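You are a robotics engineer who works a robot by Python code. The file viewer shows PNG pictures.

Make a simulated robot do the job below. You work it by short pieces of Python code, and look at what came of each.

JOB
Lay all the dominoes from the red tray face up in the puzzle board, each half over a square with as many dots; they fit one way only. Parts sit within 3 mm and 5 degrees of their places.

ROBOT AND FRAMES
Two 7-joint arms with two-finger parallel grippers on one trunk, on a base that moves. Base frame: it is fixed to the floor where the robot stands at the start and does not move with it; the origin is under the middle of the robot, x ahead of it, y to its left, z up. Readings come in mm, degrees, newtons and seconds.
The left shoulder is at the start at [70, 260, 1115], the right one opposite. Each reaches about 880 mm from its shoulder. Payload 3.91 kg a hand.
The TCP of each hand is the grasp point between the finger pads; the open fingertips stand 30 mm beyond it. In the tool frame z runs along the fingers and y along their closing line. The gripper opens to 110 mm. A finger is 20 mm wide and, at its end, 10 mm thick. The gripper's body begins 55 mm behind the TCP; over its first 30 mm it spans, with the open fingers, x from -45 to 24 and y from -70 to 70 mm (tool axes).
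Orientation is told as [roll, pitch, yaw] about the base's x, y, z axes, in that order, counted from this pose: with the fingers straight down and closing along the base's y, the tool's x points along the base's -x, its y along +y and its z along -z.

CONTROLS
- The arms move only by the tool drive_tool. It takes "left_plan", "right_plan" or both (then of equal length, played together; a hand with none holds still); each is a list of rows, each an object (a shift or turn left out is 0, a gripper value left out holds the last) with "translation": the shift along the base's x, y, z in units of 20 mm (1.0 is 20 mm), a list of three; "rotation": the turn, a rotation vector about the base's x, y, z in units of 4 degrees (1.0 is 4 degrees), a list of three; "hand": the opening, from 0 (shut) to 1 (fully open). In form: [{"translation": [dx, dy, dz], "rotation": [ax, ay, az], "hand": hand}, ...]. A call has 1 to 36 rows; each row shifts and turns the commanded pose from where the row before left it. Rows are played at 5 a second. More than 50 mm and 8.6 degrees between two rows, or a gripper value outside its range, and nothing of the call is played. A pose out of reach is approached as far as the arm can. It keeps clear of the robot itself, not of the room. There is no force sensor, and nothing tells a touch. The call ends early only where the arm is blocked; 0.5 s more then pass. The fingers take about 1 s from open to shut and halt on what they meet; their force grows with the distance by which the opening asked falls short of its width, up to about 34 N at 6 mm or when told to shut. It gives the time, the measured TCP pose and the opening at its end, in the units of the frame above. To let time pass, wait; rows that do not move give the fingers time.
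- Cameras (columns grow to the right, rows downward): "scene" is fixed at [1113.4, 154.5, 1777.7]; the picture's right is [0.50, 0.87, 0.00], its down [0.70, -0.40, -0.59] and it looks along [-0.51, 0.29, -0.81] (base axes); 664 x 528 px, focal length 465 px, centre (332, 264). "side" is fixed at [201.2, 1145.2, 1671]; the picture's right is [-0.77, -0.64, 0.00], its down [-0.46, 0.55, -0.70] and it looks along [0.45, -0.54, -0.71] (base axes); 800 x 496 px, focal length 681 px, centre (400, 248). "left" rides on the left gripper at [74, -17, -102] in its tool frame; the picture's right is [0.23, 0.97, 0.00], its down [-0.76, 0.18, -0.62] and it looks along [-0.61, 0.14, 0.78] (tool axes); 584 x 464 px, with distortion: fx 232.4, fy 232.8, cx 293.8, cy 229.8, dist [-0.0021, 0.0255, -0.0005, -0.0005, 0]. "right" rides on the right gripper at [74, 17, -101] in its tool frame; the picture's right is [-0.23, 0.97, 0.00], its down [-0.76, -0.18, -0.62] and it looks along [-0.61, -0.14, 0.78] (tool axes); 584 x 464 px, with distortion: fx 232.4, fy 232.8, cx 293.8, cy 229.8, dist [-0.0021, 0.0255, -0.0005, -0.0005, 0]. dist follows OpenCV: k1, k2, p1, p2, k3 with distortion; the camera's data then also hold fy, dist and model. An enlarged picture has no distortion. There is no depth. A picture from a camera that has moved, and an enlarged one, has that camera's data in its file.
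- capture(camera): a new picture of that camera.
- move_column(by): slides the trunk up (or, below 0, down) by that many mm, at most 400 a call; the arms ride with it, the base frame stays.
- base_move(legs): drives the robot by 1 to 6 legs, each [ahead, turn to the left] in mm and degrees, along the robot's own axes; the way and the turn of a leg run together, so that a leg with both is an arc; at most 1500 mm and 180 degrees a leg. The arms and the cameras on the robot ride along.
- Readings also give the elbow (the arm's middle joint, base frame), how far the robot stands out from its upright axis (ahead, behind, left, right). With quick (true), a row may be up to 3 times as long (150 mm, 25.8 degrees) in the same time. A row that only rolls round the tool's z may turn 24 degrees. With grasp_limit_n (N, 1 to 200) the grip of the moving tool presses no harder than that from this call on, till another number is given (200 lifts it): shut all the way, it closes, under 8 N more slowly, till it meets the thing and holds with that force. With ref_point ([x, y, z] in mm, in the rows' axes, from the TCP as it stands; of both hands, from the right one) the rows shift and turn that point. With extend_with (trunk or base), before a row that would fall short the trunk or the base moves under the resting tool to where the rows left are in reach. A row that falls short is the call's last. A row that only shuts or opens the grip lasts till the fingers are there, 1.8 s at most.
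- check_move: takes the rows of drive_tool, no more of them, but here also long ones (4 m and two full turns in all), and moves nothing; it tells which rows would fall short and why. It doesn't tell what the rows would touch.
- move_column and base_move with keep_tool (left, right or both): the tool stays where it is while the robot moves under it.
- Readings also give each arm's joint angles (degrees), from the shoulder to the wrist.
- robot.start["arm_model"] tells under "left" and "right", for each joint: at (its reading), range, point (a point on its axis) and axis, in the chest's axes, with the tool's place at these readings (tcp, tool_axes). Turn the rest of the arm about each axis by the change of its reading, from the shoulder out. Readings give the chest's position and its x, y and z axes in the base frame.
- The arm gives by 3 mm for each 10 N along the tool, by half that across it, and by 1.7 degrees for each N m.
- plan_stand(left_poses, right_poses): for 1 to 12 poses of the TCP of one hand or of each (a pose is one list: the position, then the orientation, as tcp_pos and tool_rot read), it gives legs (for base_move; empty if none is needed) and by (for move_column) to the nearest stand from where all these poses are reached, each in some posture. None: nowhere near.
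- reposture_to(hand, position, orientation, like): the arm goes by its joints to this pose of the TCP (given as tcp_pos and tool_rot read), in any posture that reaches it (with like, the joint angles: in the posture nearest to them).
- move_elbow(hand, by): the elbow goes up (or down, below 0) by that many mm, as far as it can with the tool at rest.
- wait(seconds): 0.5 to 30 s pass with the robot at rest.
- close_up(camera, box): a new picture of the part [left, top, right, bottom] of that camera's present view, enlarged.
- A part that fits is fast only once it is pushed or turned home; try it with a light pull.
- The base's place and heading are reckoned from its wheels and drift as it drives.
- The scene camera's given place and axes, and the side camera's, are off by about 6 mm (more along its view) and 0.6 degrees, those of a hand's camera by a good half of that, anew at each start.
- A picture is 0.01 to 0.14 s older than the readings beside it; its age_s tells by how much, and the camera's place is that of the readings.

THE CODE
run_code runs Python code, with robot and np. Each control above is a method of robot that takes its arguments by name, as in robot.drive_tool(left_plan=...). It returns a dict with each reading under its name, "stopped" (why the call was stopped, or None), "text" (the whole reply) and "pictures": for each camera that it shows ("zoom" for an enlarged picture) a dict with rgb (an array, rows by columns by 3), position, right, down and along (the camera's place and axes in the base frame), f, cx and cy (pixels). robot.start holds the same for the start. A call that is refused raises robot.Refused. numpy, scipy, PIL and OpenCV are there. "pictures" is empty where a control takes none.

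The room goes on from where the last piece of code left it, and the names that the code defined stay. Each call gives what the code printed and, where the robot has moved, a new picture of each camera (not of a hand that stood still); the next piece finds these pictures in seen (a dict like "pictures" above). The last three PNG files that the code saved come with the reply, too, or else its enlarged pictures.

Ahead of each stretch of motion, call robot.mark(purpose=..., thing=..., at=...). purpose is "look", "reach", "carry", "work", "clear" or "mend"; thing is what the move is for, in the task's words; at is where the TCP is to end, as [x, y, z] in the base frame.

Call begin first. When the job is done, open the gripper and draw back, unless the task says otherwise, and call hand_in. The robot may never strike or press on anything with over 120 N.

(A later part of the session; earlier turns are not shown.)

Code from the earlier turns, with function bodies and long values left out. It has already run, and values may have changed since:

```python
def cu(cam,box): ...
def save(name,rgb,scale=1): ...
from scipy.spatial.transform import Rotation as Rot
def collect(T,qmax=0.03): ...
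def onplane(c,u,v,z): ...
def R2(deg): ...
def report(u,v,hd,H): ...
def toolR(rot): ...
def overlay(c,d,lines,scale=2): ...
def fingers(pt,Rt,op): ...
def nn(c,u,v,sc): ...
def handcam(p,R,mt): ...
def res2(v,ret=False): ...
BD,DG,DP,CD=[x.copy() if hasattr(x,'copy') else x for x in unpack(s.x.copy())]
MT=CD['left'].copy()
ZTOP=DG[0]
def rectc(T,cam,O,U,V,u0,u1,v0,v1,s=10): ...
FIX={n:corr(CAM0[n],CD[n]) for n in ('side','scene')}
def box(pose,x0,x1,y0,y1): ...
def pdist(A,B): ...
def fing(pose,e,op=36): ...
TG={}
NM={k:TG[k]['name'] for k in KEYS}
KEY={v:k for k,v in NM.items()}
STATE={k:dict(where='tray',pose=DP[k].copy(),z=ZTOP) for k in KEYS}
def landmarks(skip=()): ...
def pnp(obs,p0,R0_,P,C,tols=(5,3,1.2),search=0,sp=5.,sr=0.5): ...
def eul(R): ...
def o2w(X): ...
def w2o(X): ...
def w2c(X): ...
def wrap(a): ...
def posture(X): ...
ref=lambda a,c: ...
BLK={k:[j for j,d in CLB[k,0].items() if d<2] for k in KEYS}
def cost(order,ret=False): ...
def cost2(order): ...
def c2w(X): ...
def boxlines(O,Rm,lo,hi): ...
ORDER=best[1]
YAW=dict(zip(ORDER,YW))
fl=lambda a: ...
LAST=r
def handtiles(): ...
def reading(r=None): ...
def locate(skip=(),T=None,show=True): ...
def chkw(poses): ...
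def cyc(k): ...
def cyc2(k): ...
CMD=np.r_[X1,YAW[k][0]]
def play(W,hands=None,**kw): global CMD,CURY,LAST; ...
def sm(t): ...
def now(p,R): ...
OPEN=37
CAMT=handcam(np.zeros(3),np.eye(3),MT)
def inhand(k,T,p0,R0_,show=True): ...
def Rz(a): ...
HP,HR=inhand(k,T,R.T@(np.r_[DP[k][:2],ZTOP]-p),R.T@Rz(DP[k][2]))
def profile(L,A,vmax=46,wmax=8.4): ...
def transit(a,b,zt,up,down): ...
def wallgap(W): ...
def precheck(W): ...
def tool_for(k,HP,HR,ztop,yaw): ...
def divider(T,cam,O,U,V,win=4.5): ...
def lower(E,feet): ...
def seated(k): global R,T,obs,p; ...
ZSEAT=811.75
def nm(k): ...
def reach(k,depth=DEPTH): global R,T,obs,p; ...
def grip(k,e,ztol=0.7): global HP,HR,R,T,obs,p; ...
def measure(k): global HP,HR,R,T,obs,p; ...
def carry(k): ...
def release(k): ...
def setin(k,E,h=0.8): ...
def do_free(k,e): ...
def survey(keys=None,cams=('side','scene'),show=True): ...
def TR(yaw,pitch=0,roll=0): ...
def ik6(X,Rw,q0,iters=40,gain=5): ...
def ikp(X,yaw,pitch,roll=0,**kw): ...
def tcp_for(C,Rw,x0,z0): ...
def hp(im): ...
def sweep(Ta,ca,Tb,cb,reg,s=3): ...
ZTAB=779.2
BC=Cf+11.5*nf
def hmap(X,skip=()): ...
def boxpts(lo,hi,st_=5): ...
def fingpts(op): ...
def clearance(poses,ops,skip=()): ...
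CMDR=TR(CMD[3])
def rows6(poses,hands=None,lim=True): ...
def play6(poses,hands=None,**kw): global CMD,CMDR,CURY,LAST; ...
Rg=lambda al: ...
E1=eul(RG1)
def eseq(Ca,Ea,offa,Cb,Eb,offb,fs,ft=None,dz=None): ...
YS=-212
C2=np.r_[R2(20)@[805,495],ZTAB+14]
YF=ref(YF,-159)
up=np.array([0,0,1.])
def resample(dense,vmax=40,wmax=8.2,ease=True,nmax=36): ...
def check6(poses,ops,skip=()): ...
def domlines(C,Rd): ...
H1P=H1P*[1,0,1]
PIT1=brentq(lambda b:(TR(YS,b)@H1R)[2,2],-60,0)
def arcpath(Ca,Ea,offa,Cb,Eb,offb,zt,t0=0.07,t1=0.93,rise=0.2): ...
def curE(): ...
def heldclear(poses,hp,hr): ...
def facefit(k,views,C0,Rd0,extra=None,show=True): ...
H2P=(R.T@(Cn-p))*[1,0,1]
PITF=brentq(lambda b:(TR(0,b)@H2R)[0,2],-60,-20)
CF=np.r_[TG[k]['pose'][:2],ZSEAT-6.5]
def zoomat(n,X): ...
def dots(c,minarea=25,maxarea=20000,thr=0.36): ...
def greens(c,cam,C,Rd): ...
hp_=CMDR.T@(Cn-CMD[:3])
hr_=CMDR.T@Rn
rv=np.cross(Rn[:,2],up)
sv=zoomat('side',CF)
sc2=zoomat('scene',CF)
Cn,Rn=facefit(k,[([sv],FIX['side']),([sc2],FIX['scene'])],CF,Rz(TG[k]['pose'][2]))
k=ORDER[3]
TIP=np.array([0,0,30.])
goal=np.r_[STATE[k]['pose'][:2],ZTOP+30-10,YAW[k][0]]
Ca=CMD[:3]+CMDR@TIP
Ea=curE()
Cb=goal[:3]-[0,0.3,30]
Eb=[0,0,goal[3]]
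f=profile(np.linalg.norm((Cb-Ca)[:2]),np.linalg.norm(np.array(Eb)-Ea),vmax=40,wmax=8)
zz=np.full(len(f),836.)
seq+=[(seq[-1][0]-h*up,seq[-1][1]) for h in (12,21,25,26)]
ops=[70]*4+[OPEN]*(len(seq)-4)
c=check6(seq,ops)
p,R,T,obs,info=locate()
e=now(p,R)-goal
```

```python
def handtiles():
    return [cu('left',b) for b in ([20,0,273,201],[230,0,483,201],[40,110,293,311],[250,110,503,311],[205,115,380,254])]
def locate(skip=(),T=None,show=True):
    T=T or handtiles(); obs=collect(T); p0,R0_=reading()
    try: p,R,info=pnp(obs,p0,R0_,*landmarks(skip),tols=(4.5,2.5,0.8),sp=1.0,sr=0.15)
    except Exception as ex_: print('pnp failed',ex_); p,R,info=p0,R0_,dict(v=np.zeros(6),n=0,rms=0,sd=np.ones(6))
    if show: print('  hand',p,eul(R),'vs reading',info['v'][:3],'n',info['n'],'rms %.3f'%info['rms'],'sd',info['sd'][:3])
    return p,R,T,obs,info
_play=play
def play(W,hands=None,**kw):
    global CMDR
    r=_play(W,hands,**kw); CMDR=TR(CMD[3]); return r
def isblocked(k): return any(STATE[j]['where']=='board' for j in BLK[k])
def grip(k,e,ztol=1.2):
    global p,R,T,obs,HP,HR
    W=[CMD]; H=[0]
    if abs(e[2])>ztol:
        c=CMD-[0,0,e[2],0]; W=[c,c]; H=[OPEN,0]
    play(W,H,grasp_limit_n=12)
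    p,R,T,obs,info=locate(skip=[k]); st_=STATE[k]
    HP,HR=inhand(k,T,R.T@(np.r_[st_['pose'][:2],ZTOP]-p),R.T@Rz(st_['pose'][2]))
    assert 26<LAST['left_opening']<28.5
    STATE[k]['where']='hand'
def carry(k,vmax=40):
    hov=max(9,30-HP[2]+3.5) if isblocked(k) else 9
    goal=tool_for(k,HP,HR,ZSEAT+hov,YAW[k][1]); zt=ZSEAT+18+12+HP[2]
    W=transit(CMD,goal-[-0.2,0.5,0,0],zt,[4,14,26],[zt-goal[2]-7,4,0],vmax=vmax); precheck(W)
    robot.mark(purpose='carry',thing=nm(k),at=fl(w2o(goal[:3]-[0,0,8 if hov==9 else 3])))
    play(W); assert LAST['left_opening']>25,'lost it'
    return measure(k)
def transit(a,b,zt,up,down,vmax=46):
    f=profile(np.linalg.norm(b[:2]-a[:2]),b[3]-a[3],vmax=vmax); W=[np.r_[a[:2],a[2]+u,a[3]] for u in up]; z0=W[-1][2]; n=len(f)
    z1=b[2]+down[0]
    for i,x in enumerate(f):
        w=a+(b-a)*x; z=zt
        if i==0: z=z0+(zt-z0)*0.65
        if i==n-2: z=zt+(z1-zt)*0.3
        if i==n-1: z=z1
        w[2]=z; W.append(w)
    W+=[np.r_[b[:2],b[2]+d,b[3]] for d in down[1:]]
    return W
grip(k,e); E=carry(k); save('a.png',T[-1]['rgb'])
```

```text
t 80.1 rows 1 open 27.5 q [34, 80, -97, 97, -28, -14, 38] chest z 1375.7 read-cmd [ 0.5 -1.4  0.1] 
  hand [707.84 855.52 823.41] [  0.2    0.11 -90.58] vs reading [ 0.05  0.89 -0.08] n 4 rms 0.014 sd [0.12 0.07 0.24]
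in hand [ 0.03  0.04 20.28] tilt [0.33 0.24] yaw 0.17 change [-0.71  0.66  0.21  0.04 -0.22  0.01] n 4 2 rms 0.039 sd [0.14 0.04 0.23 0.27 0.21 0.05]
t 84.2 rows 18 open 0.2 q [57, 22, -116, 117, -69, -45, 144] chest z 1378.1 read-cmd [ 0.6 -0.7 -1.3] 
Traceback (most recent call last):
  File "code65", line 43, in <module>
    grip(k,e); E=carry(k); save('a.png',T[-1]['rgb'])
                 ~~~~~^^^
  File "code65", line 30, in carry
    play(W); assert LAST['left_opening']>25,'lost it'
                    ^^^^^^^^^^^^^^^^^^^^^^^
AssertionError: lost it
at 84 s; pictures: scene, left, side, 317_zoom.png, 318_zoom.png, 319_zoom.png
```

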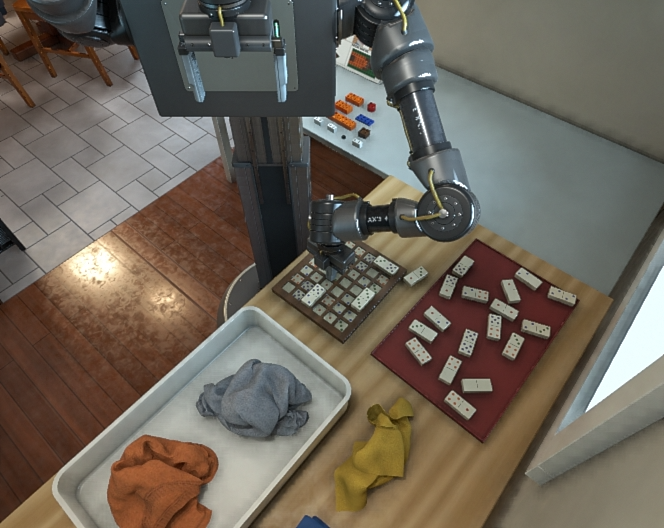

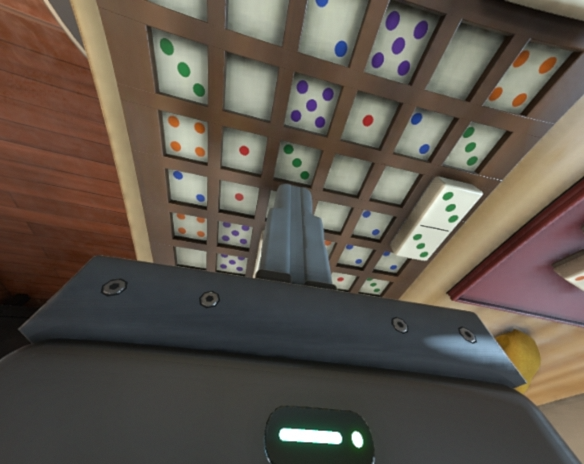

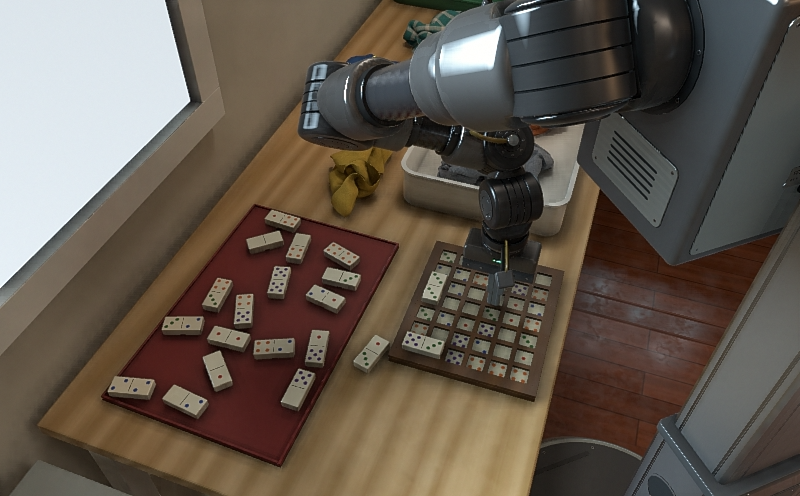

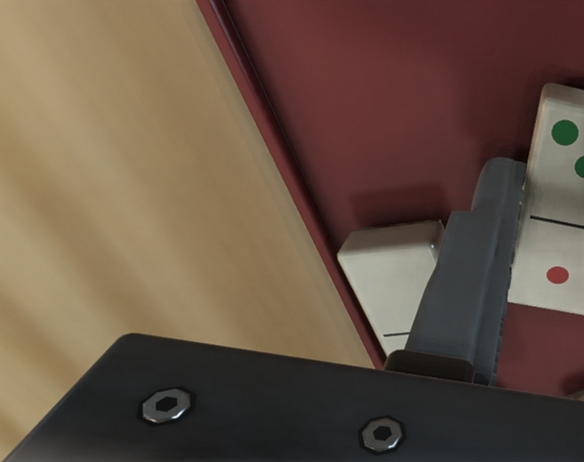

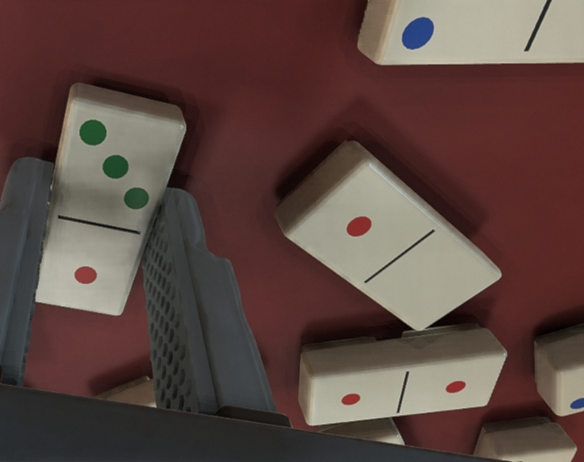

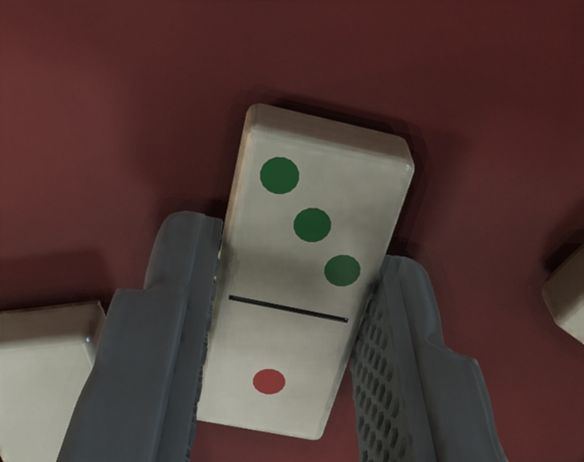

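```python
STATE[k]['where']='fallen'
out,TT=survey(show=False); print({NM[j]:o[2][[0,1,5]].round(2).tolist() for j,o in out.items() if np.abs(o[2][[0,1,5]]).max()>0.12})
def simq(poses,q):
    Q=[np.array(q,float)]
    for X,Rw in poses: Q.append(ik6(X,Rw,Q[-1],iters=12,gain=0.25)[0])
    return np.array(Q)
def rep(name,poses,q):
    Q=simq(poses,q); V=np.diff(Q,axis=0)*5; Xs=np.array([x for x,_ in poses]); v=np.linalg.norm(np.diff(Xs,axis=0),axis=1)*5
    print(name,'peak joint speed',np.abs(V[1:]).max(0).round(0),'tcp',v.max().round(),'end',Q[-1].round(0))
def W6(W): return [(w[:3],TR(w[3])) for w in W]
for nm_,z0,vm,q in (('R',828.5,46,[46,67,-93,54,-44,10,88]),('H',828.5,46,[55,66,-106,92,-43,-15,-26]),('T',828.5,46,[62,49,-106,58,-49,3,128]),('I',823.3,40,[34,80,-97,97,-28,-14,38])):
    j=KEY[nm_]; W=transit(np.r_[DP[j][:2],z0,YAW[j][0]],np.r_[TG[j]['pose'][:2],845,YAW[j][1]],868,[4,14,26],[12,4,0],vmax=vm); rep(nm_,W6(W),q)
s1=resample(arcpath(BC,E1,H1P,C2+4*up,[0,PIT1,YS],H1P,846),vmax=30,wmax=7.5); rep('tilt1',s1,[56,55,-125,88,4,16,-154])
s2=resample(arcpath(C2,[0,47,YS],H2P,CF+8.5*up,[0,PITF,YF],H2P,852),vmax=30,wmax=7); rep('tilt2',s2,[-4,58,-110,100,77,-20,-127])
X0=onplane(FIX['side'],372,351,ZTAB+18); sv=zoomat('side',X0); sc2=zoomat('scene',X0); print(X0)
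save('a.png',np.hstack([sv['rgb'][:490],sc2['rgb'][:490]]))
```

```text
board shift side 43 [0.01 0.   0.  ]
board shift scene 45 [ 0.02 -0.01  0.  ]
{}
R peak joint speed [ 6. 19.  7. 35. 15. 18. 25.] tcp 124.0 end [  46.   53. -107.  124.  -53.  -50.   18.]
H peak joint speed [ 6. 27.  4. 18. 16. 18. 73.] tcp 154.0 end [  55.   19. -105.  108.  -75.  -40.  139.]
T peak joint speed [ 7. 21.  7. 45. 10. 25.  8.] tcp 201.0 end [  62.   37. -115.  113.  -57.  -36.  120.]
I peak joint speed [12. 42. 11. 24. 38. 29. 71.] tcp 199.0 end [  48.   26. -103.  117.  -79.  -47.  142.]
tilt1 peak joint speed [17. 20.  3. 40. 57. 53. 82.] tcp 127.0 end [  58.   48. -123.   94.  -61.    0.  -47.]
tilt2 peak joint speed [109.  36.  22.  45. 287.  54. 282.] tcp 141.0 end [  55.   43. -105.   83.  -50.   23.   -4.]
[632.29 685.83 797.2 ]
at 84 s; pictures: a.png
```

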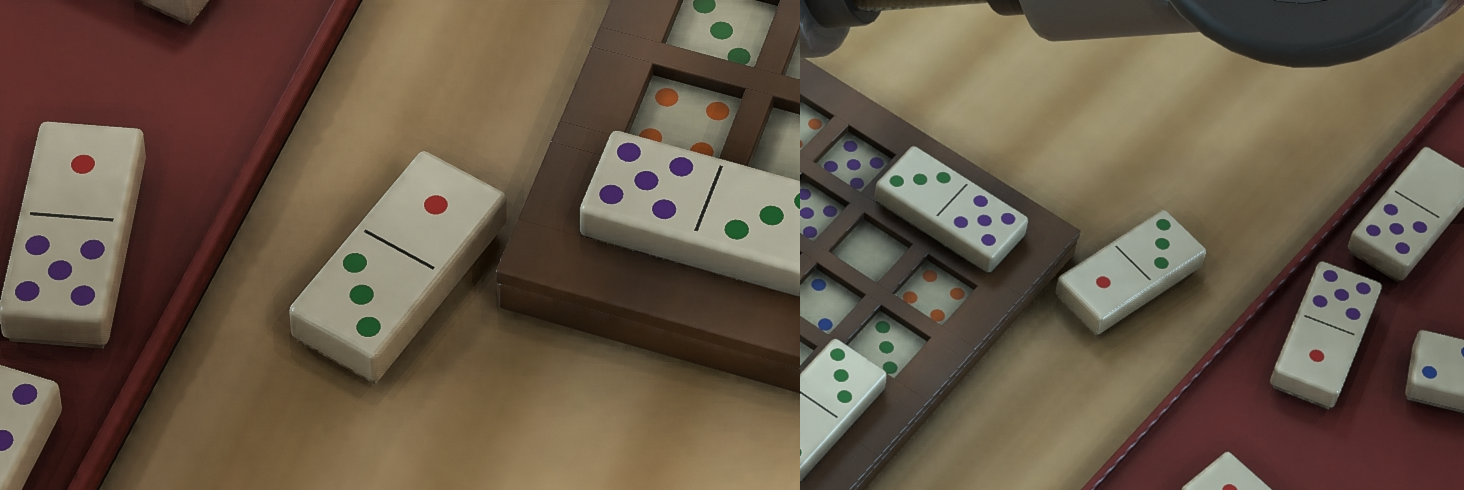

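```python
A_=onplane(dict(sv,**{a:FIX['side'][a] for a in ('position','right','down','along')}),436,205,ZTAB+18); B_=onplane(dict(sv,**{a:FIX['side'][a] for a in ('position','right','down','along')}),362,294,ZTAB+18)
Cn,Rn=facefit(k,[([sv],FIX['side']),([sc2],FIX['scene'])],(A_+B_)/2-6.5*up,Rz(np.degrees(np.arctan2(*(B_-A_)[1::-1]))))
pose=np.r_[Cn[:2],np.degrees(np.arctan2(Rn[1,0],Rn[0,0]))]; print(pose,Cn[2]+6.5,np.degrees(Rn[:2,2]))
for e_ in (0,4,6,8,10,12): print(e_,[round(pdist(f_,box(BD[:3],-116,116,-133,133)),1) for f_ in fing(pose,e_,36)])
```

```text
facefit change [-0.07  0.14  0.08 -0.02  0.04  0.13] n 8 chi 0.21 sd [0.04 0.02 0.03 0.11 0.28 0.05]
[632.11 686.35  96.4 ] 797.2842331740187 [0.04 0.02]
0 [np.float64(-2.7), np.float64(41.3)]
4 [np.float64(1.3), np.float64(42.3)]
6 [np.float64(3.3), np.float64(42.8)]
8 [np.float64(5.3), np.float64(43.3)]
10 [np.float64(7.3), np.float64(43.8)]
12 [np.float64(9.3), np.float64(44.3)]
at 84 s; pictures: none, as the robot has not moved
```

```python
STATE[k]=dict(where='tray',pose=pose,z=ZTAB+18.08); YAW[k]=(pose[2]-180,YAW[k][1])
def reach(k,depth=10,off=0,purpose='reach',vmax=44):
    global p,R,T,obs
    s_=STATE[k]; goal=np.r_[s_['pose'][:2]+R2(s_['pose'][2])@[off,0],s_['z']+30-depth,YAW[k][0]]
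    zt=ZSEAT+30+15; rise=max(ZSEAT+30+7-CMD[2],6); d0=max(depth+13,zt-goal[2]-11)
    W=transit(CMD,goal-[0.1,0.4,0.2,0],zt,[rise*0.3,rise],[d0,d0*0.45,d0*0.12,0],vmax=vmax); precheck(W)
    c=clearance(W6(W),[OPEN]*len(W)); assert c[0,2:-3].min()>5 and c[0,-1]>0.5 and c[1].min()>15,c
    robot.mark(purpose=purpose,thing=nm(k),at=fl(w2o(goal[:3])))
    play(W,[None if LAST['left_opening']>30 else OPEN]+[OPEN]*(len(W)-1))
    p,R,T,obs,info=locate(); e=now(p,R)-goal; print('pick err',e)
    return e
FORCE=30
def grip(k,e,ztol=1.2):
    global p,R,T,obs,HP,HR
    W=[CMD]; H=[0]
    if abs(e[2])>ztol:
        c=CMD-[0,0,e[2],0]; W=[c,c]; H=[OPEN,0]
    play(W,H,grasp_limit_n=FORCE)
    p,R,T,obs,info=locate(skip=[k]); st_=STATE[k]
    HP,HR=inhand(k,T,R.T@(np.r_[st_['pose'][:2],st_['z']]-p),R.T@Rz(st_['pose'][2]))
    assert 24<LAST['left_opening']<28.5
    STATE[k]['where']='hand'
def carry(k,vmax=26,purpose='carry'):
    hov=max(9,30-HP[2]+3.5) if isblocked(k) else 9
    goal=tool_for(k,HP,HR,ZSEAT+hov,YAW[k][1]); zt=ZSEAT+18+12+HP[2]; rise=zt-CMD[2]-11
    W=transit(CMD,goal-[-0.2,0.5,0,0],zt,[rise*0.14,rise*0.52,rise],[zt-goal[2]-7,4,0],vmax=vmax); precheck(W)
    hcl=heldclear(W6(W),HP+HR@[0,0,-6.5],HR); assert hcl[2:-3].min()>3,hcl
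    robot.mark(purpose=purpose,thing=nm(k),at=fl(w2o(goal[:3]-[0,0,8 if hov==9 else 3])))
    play(W); assert LAST['left_opening']>24,'lost it'
    return measure(k)
e=reach(k,10,7,'mend'); save('a.png',T[-1]['rgb'])
```

```text
t 87.2 rows 13 open 36.7 q [52, 62, -119, 114, -33, -38, 71] chest z 1378.4 read-cmd [ 1.8 -0.1  0.3] 
  hand [632.07 694.36 816.83] [  0.17  -0.13 -83.88] vs reading [-1.    1.53 -0.55] n 14 rms 0.016 sd [0.03 0.02 0.04]
pick err [ 0.73  1.06 -0.45 -0.28]
at 87 s; pictures: scene, left, side, a.png
```

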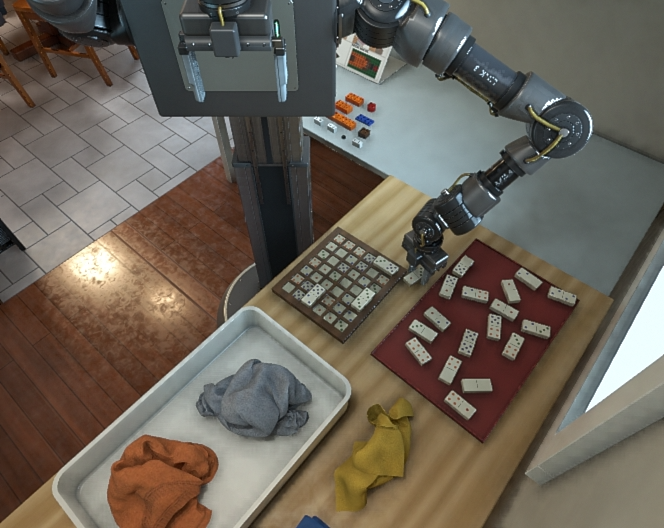

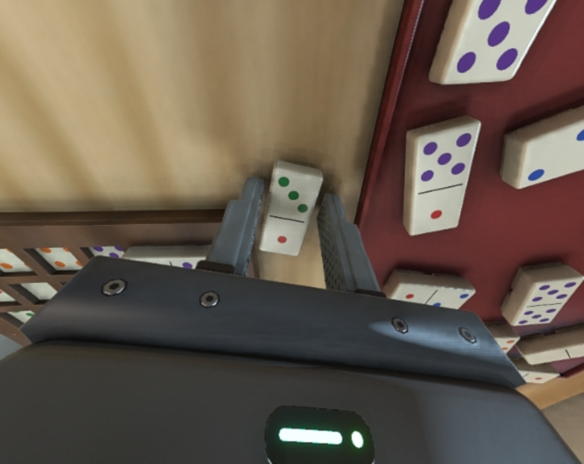

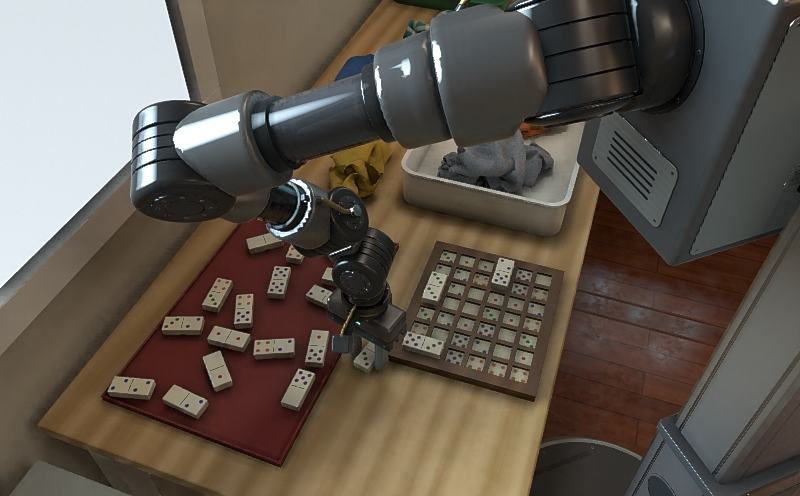

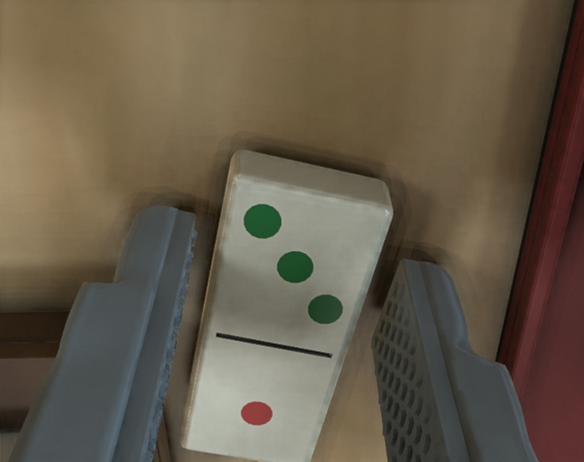

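```python
grip(k,e); E=carry(k,purpose='mend'); save('a.png',T[-1]['rgb'])
```

```text
t 88.0 rows 1 open 27.2 q [52, 62, -119, 114, -33, -38, 72] chest z 1378.4 read-cmd [-0.2  1.4 -0.4] 
  hand [631.74 693.58 816.66] [  0.11  -0.12 -83.89] vs reading [ 0.66 -0.78 -0.03] n 10 rms 0.008 sd [0.08 0.03 0.07]
in hand [-7.52  0.04 19.77] tilt [ 0.22 -0.09] yaw -0.05 change [-0.33  0.47  0.39 -0.2  -0.33  0.25] n 4 2 rms 0.030 sd [0.15 0.04 0.23 0.25 0.19 0.05]
t 91.8 rows 17 open 27.2 q [57, 23, -117, 118, -68, -46, 144] chest z 1378.2 read-cmd [-0.2 -0.6  0.7] 
in hand [-7.21 -0.01 19.35] tilt [-0.16 -0.16] yaw -0.02 change [ 0.31 -0.05 -0.42 -0.07  0.38  0.02] n 4 2 rms 0.037 sd [0.15 0.04 0.23 0.25 0.19 0.05]
  hand [534.29 495.95 840.81] [  0.13  -0.1  -69.6 ] vs reading [ 0.54  1.11 -0.37] n 41 rms 0.041 sd [0.02 0.02 0.02]
OFFSET along/across [ 0.11 -0.58] yaw -0.30 above seat 9.72 tips above seated tops -0.94 tilt [-0.25 -0.16] true-cmd [ 0.36  0.52  0.28 -0.28]
at 92 s; pictures: scene, left, side, a.png
```

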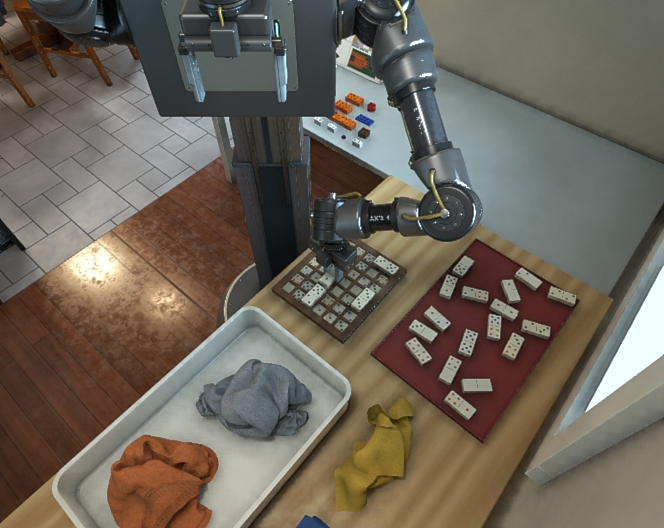

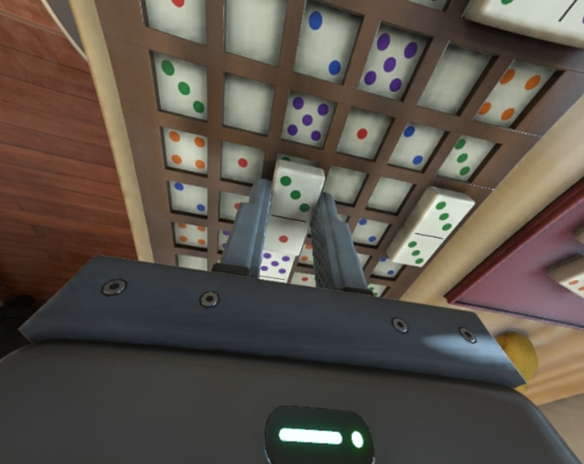

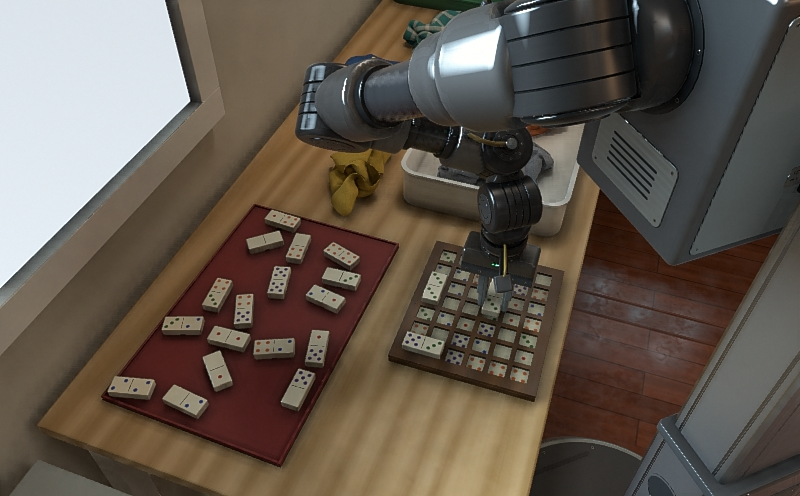

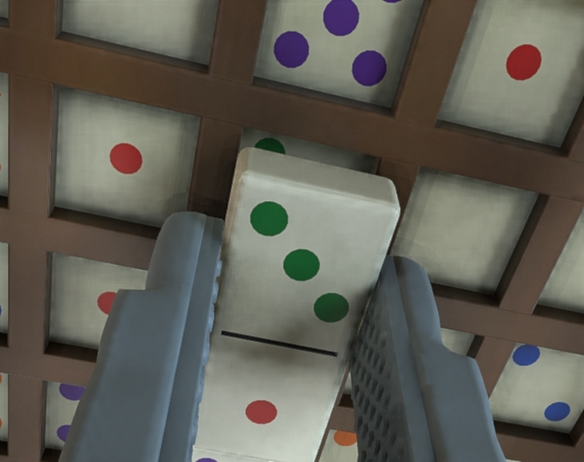

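```python
setin(k,E)
k=ORDER[4]; print(NM[k],k,isblocked(k)); e=reach(k); save('a.png',T[-1]['rgb'])
```

```text
t 92.8 rows 4 open 27.2 q [56, 23, -117, 116, -66, -46, 142] chest z 1378.2 read-cmd [ 1.3  0.6 -0.1] 
in hand [-7.26 -0.01 19.43] tilt [-0.09 -0.15] yaw -0.01 change [-0.06  0.01  0.08  0.   -0.06  0.01] n 4 2 rms 0.041 sd [0.15 0.04 0.23 0.25 0.19 0.05]
  hand [533.69 496.05 831.89] [  0.13  -0.06 -69.12] vs reading [-1.07  0.31  0.41] n 40 rms 0.045 sd [0.02 0.02 0.02]
OFFSET along/across [ 0.36 -0.11] yaw 0.17 above seat 0.72 tips above seated tops -9.86 tilt [-0.25 -0.13] true-cmd [ 0.26  0.92  0.29 -0.09]
t 93.6 rows 1 open 36.8 q [56, 23, -117, 116, -66, -46, 142] chest z 1378.2 read-cmd [ 1.6  0.8 -0.3] 
  hand [533.96 496.34 831.64] [  0.11  -0.08 -69.09] vs reading [-1.09  0.41  0.36] n 38 rms 0.045 sd [0.02 0.02 0.02]
in hand [-7.36 -0.16 20.1 ] tilt [-0.02  0.02] yaw -0.01 change [ 0.43  0.24  0.2  -0.09 -0.05 -0.2 ] n 4 2 rms 0.033 sd [0.15 0.04 0.23 0.25 0.19 0.05]
SEATED? I (1, 3) along/across [ 0.43 -0.23] yaw 0.20 top-ZSEAT -0.20 tilt [-0.1   0.02]
S (2, 3) False
t 99.0 rows 21 open 36.8 q [54, 60, -102, 51, -45, 11, 157] chest z 1378.5 read-cmd [ 1.9  0.2 -0.3] 
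  hand [901.82 840.68 822.57] [ 0.06 -0.   39.98] vs reading [-0.07 -0.67 -0.32] n 16 rms 0.011 sd [0.03 0.02 0.03]
pick err [ 1.71 -0.86 -0.77  0.01]
at 99 s; pictures: scene, left, side, a.png
```

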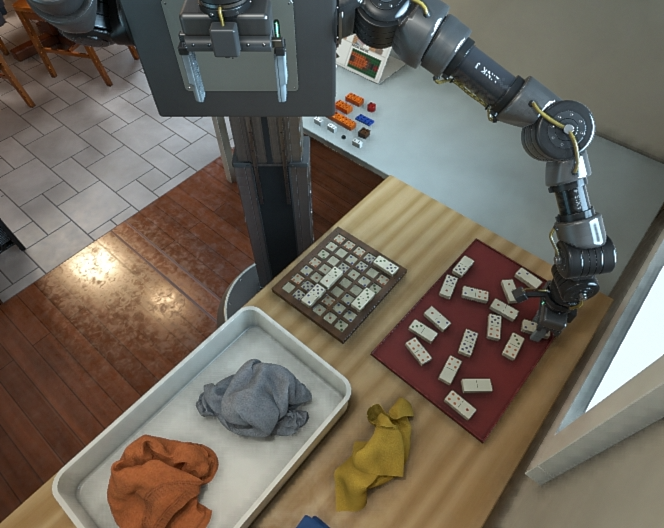

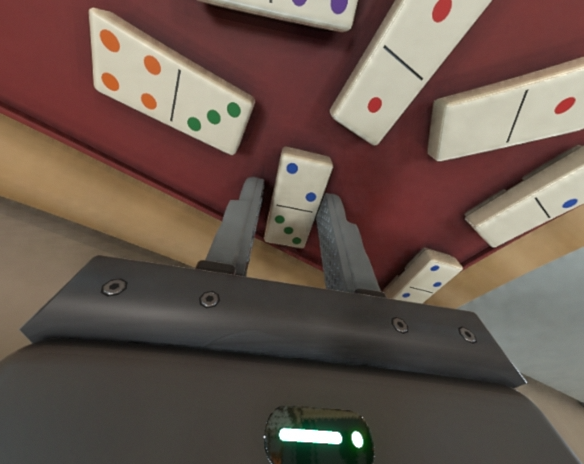

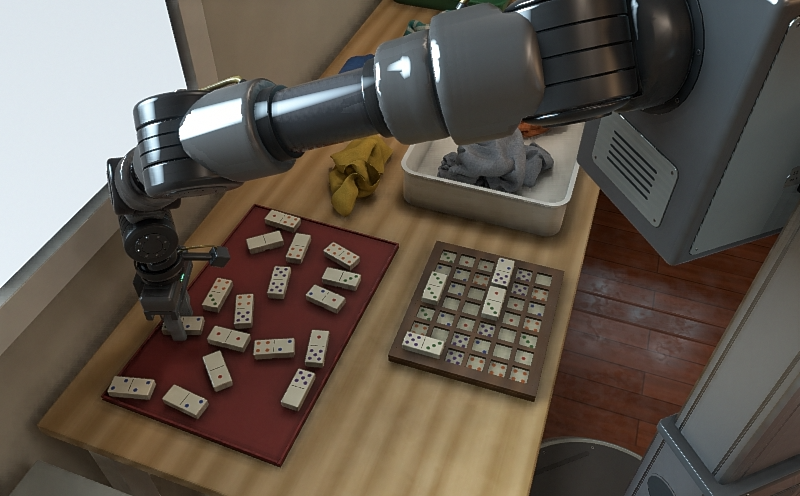

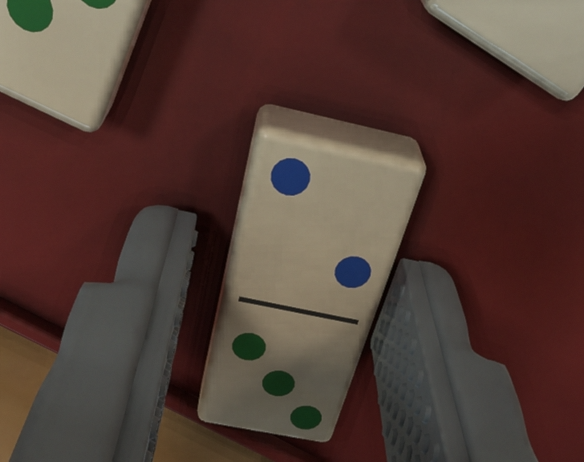

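```python
grip(k,e); E=carry(k); save('a.png',T[-1]['rgb'])
```

```text
t 99.7 rows 1 open 27.0 q [54, 60, -102, 51, -45, 11, 157] chest z 1378.5 read-cmd [ 2.3  0.6 -0.2] 
  hand [902.15 840.85 822.93] [ 0.05  0.   40.01] vs reading [-0.14 -0.89 -0.05] n 11 rms 0.008 sd [0.05 0.03 0.05]
in hand [ 0.86 -0.01 19.64] tilt [-0.01  0.02] yaw 0.14 change [-0.26 -1.83  0.05 -0.03  0.02  0.1 ] n 5 2 rms 0.020 sd [0.12 0.03 0.19 0.2  0.17 0.04]
t 105.3 rows 26 open 27.0 q [65, 28, -114, 103, -58, -29, 122] chest z 1378.5 read-cmd [ 1.2 -0.3  0.3] 
in hand [ 0.88 -0.01 19.69] tilt [-0.26 -0.04] yaw 0.11 change [ 0.02 -0.01  0.05 -0.06  0.25 -0.02] n 5 2 rms 0.037 sd [0.12 0.03 0.19 0.2  0.17 0.04]
  hand [657.46 460.19 840.84] [  0.05  -0.09 -69.07] vs reading [-0.3   0.47  0.16] n 27 rms 0.057 sd [0.03 0.03 0.07]
OFFSET along/across [0.73 0.97] yaw 0.09 above seat 9.40 tips above seated tops -0.91 tilt [-0.02 -0.2 ] true-cmd [0.94 0.12 0.45 0.07]
at 105 s; pictures: scene, left, side, a.png
```

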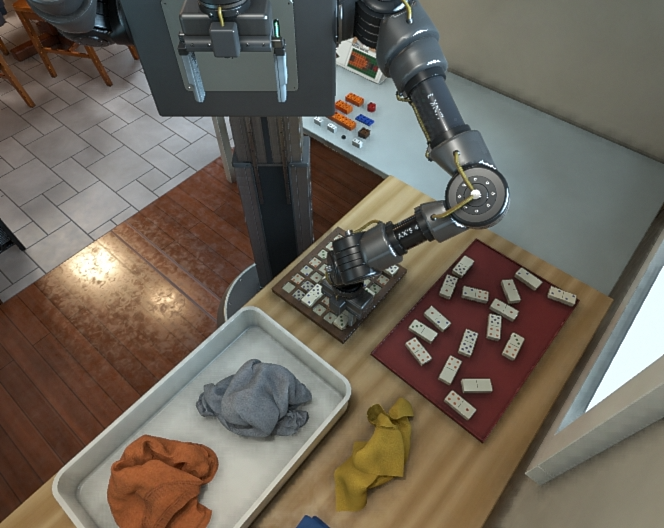

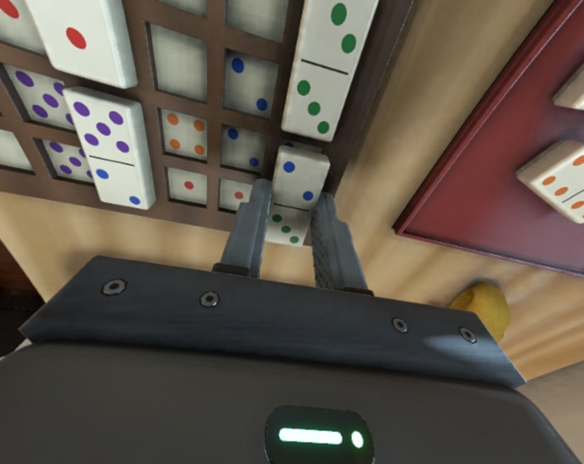

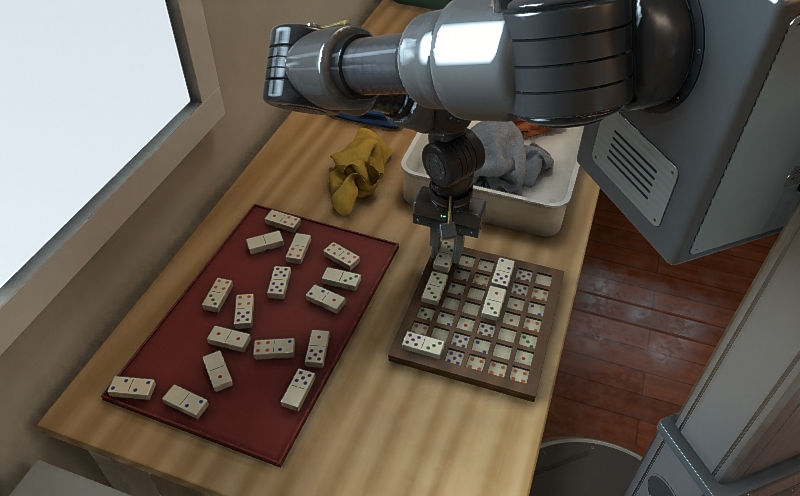

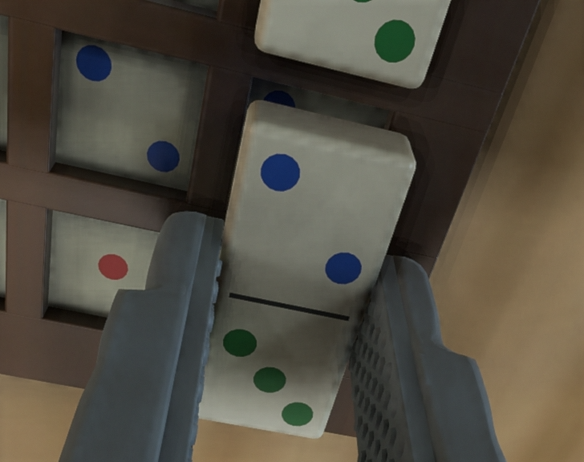

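```python
setin(k,E)
k=ORDER[5]; print(NM[k],k,isblocked(k)); e=reach(k); save('a.png',T[-1]['rgb'])
```

```text
t 106.5 rows 4 open 27.0 q [64, 28, -115, 102, -57, -30, 120] chest z 1378.4 read-cmd [ 1.2  0.3 -0.2] 
in hand [ 0.89 -0.01 19.67] tilt [-0.25 -0.04] yaw 0.1 change [ 0.01  0.   -0.03  0.01 -0.02 -0.01] n 5 2 rms 0.027 sd [0.12 0.03 0.19 0.2  0.17 0.04]
  hand [655.94 460.68 831.94] [  0.02  -0.1  -69.55] vs reading [-0.63 -0.06  0.36] n 24 rms 0.057 sd [0.03 0.03 0.07]
OFFSET along/across [-0.26 -0.29] yaw -0.38 above seat 0.52 tips above seated tops -9.81 tilt [ 0.   -0.16] true-cmd [ 0.59  0.26  0.15 -0.32]
t 107.1 rows 1 open 36.4 q [64, 28, -115, 102, -57, -30, 120] chest z 1378.5 read-cmd [ 1.3  0.5 -0.4] 
  hand [655.98 460.86 831.75] [ -0.    -0.13 -69.55] vs reading [-0.69 -0.07  0.37] n 23 rms 0.058 sd [0.03 0.03 0.07]
in hand [ 0.77  0.01 20.09] tilt [-0.31 -0.02] yaw 0.1 change [ 0.25 -0.19  0.09 -0.01  0.18  0.38] n 5 2 rms 0.024 sd [0.12 0.03 0.2  0.2  0.17 0.04]
SEATED? S (2, 3) along/across [-0.25 -0.19] yaw -0.38 top-ZSEAT -0.09 tilt [ 0.05 -0.18]
N (0, 0) False
t 110.6 rows 16 open 36.4 q [70, 36, -127, 49, -40, 16, 26] chest z 1378.3 read-cmd [2.2 0.4 0.3] 
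  hand [940.68 627.31 823.21] [  -0.1    -0.19 -119.22] vs reading [-0.77 -0.4  -0.27] n 14 rms 0.005 sd [0.05 0.07 0.09]
pick err [ 1.38 -0.38 -0.13 -0.11]
at 111 s; pictures: scene, left, side, a.png
```

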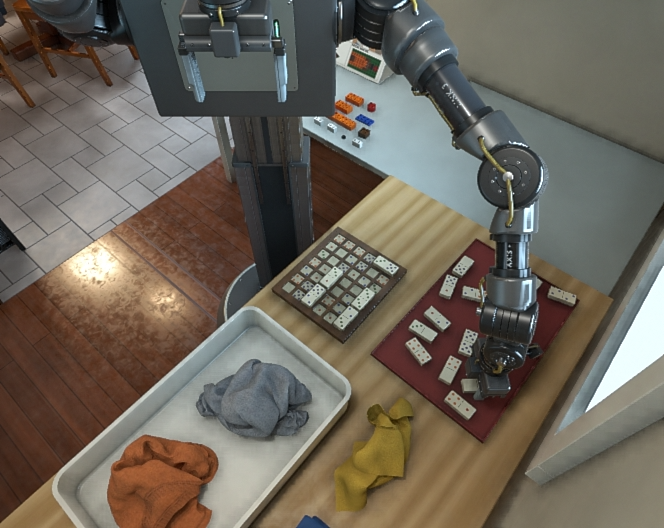

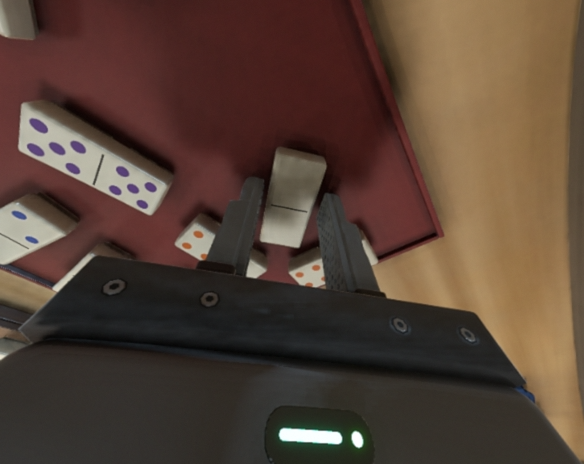

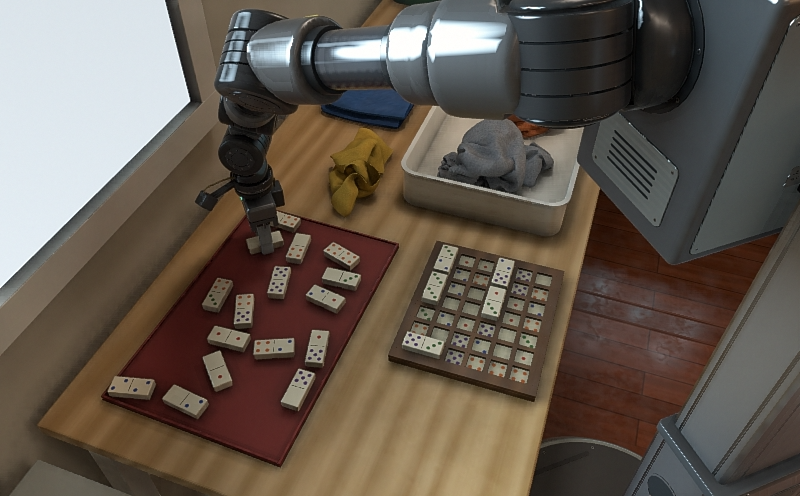

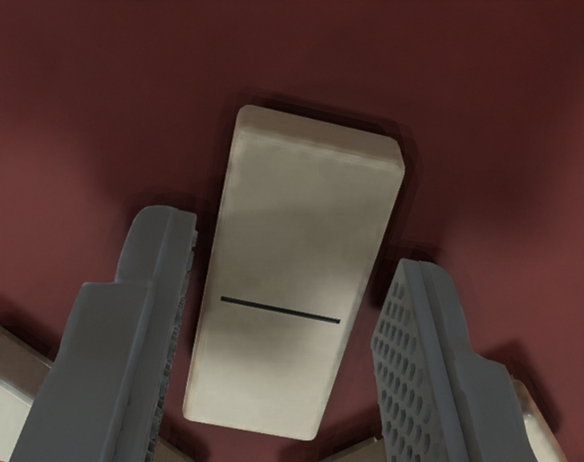

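```python
grip(k,e); E=carry(k); save('a.png',T[-1]['rgb'])
```

```text
t 111.7 rows 1 open 26.9 q [70, 36, -127, 49, -40, 16, 26] chest z 1378.2 read-cmd [2.2 0.  0.2] 
  hand [940.7  626.89 823.02] [  -0.12   -0.22 -119.23] vs reading [-0.75 -0.43 -0.36] n 15 rms 0.005 sd [0.05 0.08 0.11]
in hand [-0.66  0.01 19.7 ] tilt [-0.22 -0.13] yaw 0.12 change [-0.76  1.57  0.01 -0.    0.    0.24] n 0 2 rms 0.005 sd [0.15 0.05 0.24 0.29 0.3  0.27]
t 116.6 rows 23 open 26.9 q [64, 29, -126, 118, -54, -41, 43] chest z 1378.6 read-cmd [ 3.6 -0.3 -0.1] 
in hand [-0.21 -0.13 20.22] tilt [-0.22  0.02] yaw 0.08 change [ 0.45 -0.13  0.53  0.15  0.   -0.04] n 0 2 rms 0.055 sd [0.15 0.05 0.24 0.29 0.3  0.27]
  hand [580.97 522.84 840.94] [  -0.09   -0.03 -159.28] vs reading [-1.6   0.5   0.56] n 43 rms 0.047 sd [0.02 0.02 0.02]
OFFSET along/across [ 2.46 -0.86] yaw -0.08 above seat 8.97 tips above seated tops -0.81 tilt [-0.14 -0.17] true-cmd [ 2.01  0.21  0.5  -0.13]
at 117 s; pictures: scene, left, side, a.png
```

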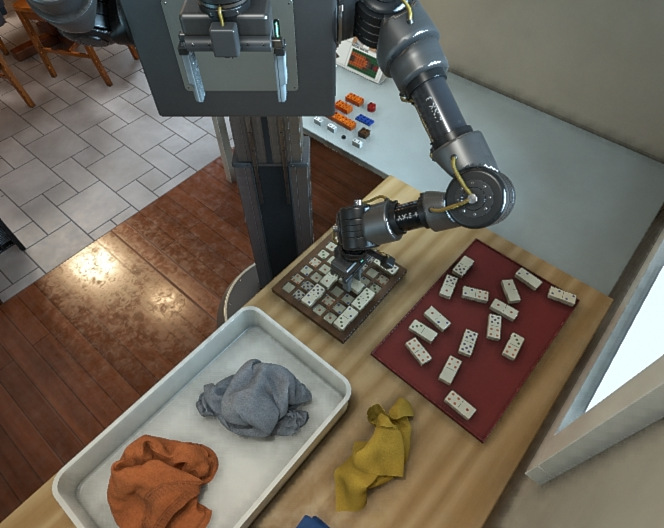

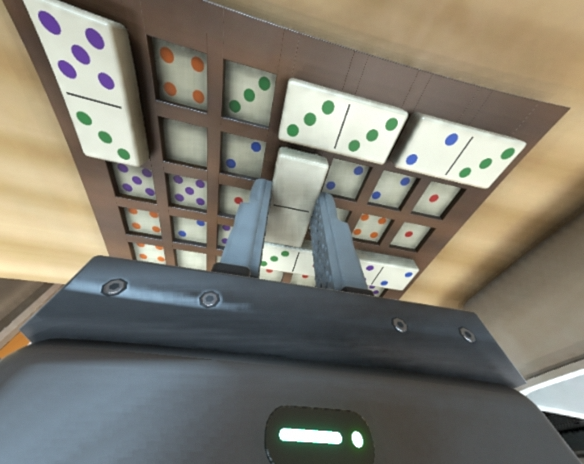

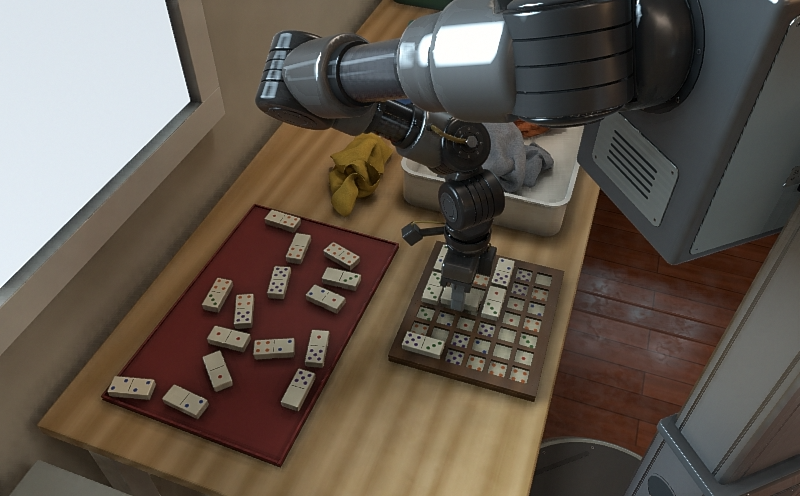

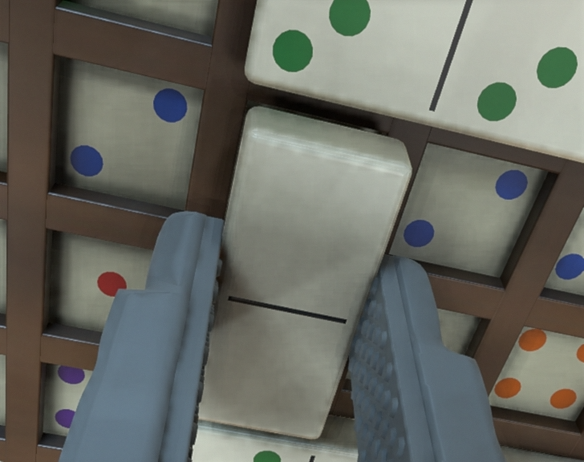

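```python
Xw=p+R@HP; Rw=R@HR
sv=zoomat('side',Xw); sc2=zoomat('scene',Xw); g=cu('left',[235,135,360,255])
L=domlines(Xw-6.5*Rw[:,2],Rw)[:12]
save('a.png',overlay(sv,CD['side'],L,2)[200:800,400:1200]); save('b.png',overlay(sc2,CD['scene'],L,2)[250:800,350:1000]); save('c.png',overlay(dict(g,**handcam(p,R,MT)),np.zeros(6),L,2))
print(divider([g],CAMT,HP,HR[:,0],HR[:,1]),divider(T[-1:],CAMT,HP,HR[:,0],HR[:,1]))
```

```text
(array([[ -0.19, -11.02,  20.22],
       [ -0.2 ,  10.8 ,  20.23]]), np.float64(21.826146125793457)) (array([[ -0.2 , -11.03,  20.22],
       [ -0.21,  10.77,  20.23]]), np.float64(21.801508903503418))
at 117 s; pictures: a.png, b.png, c.png
```

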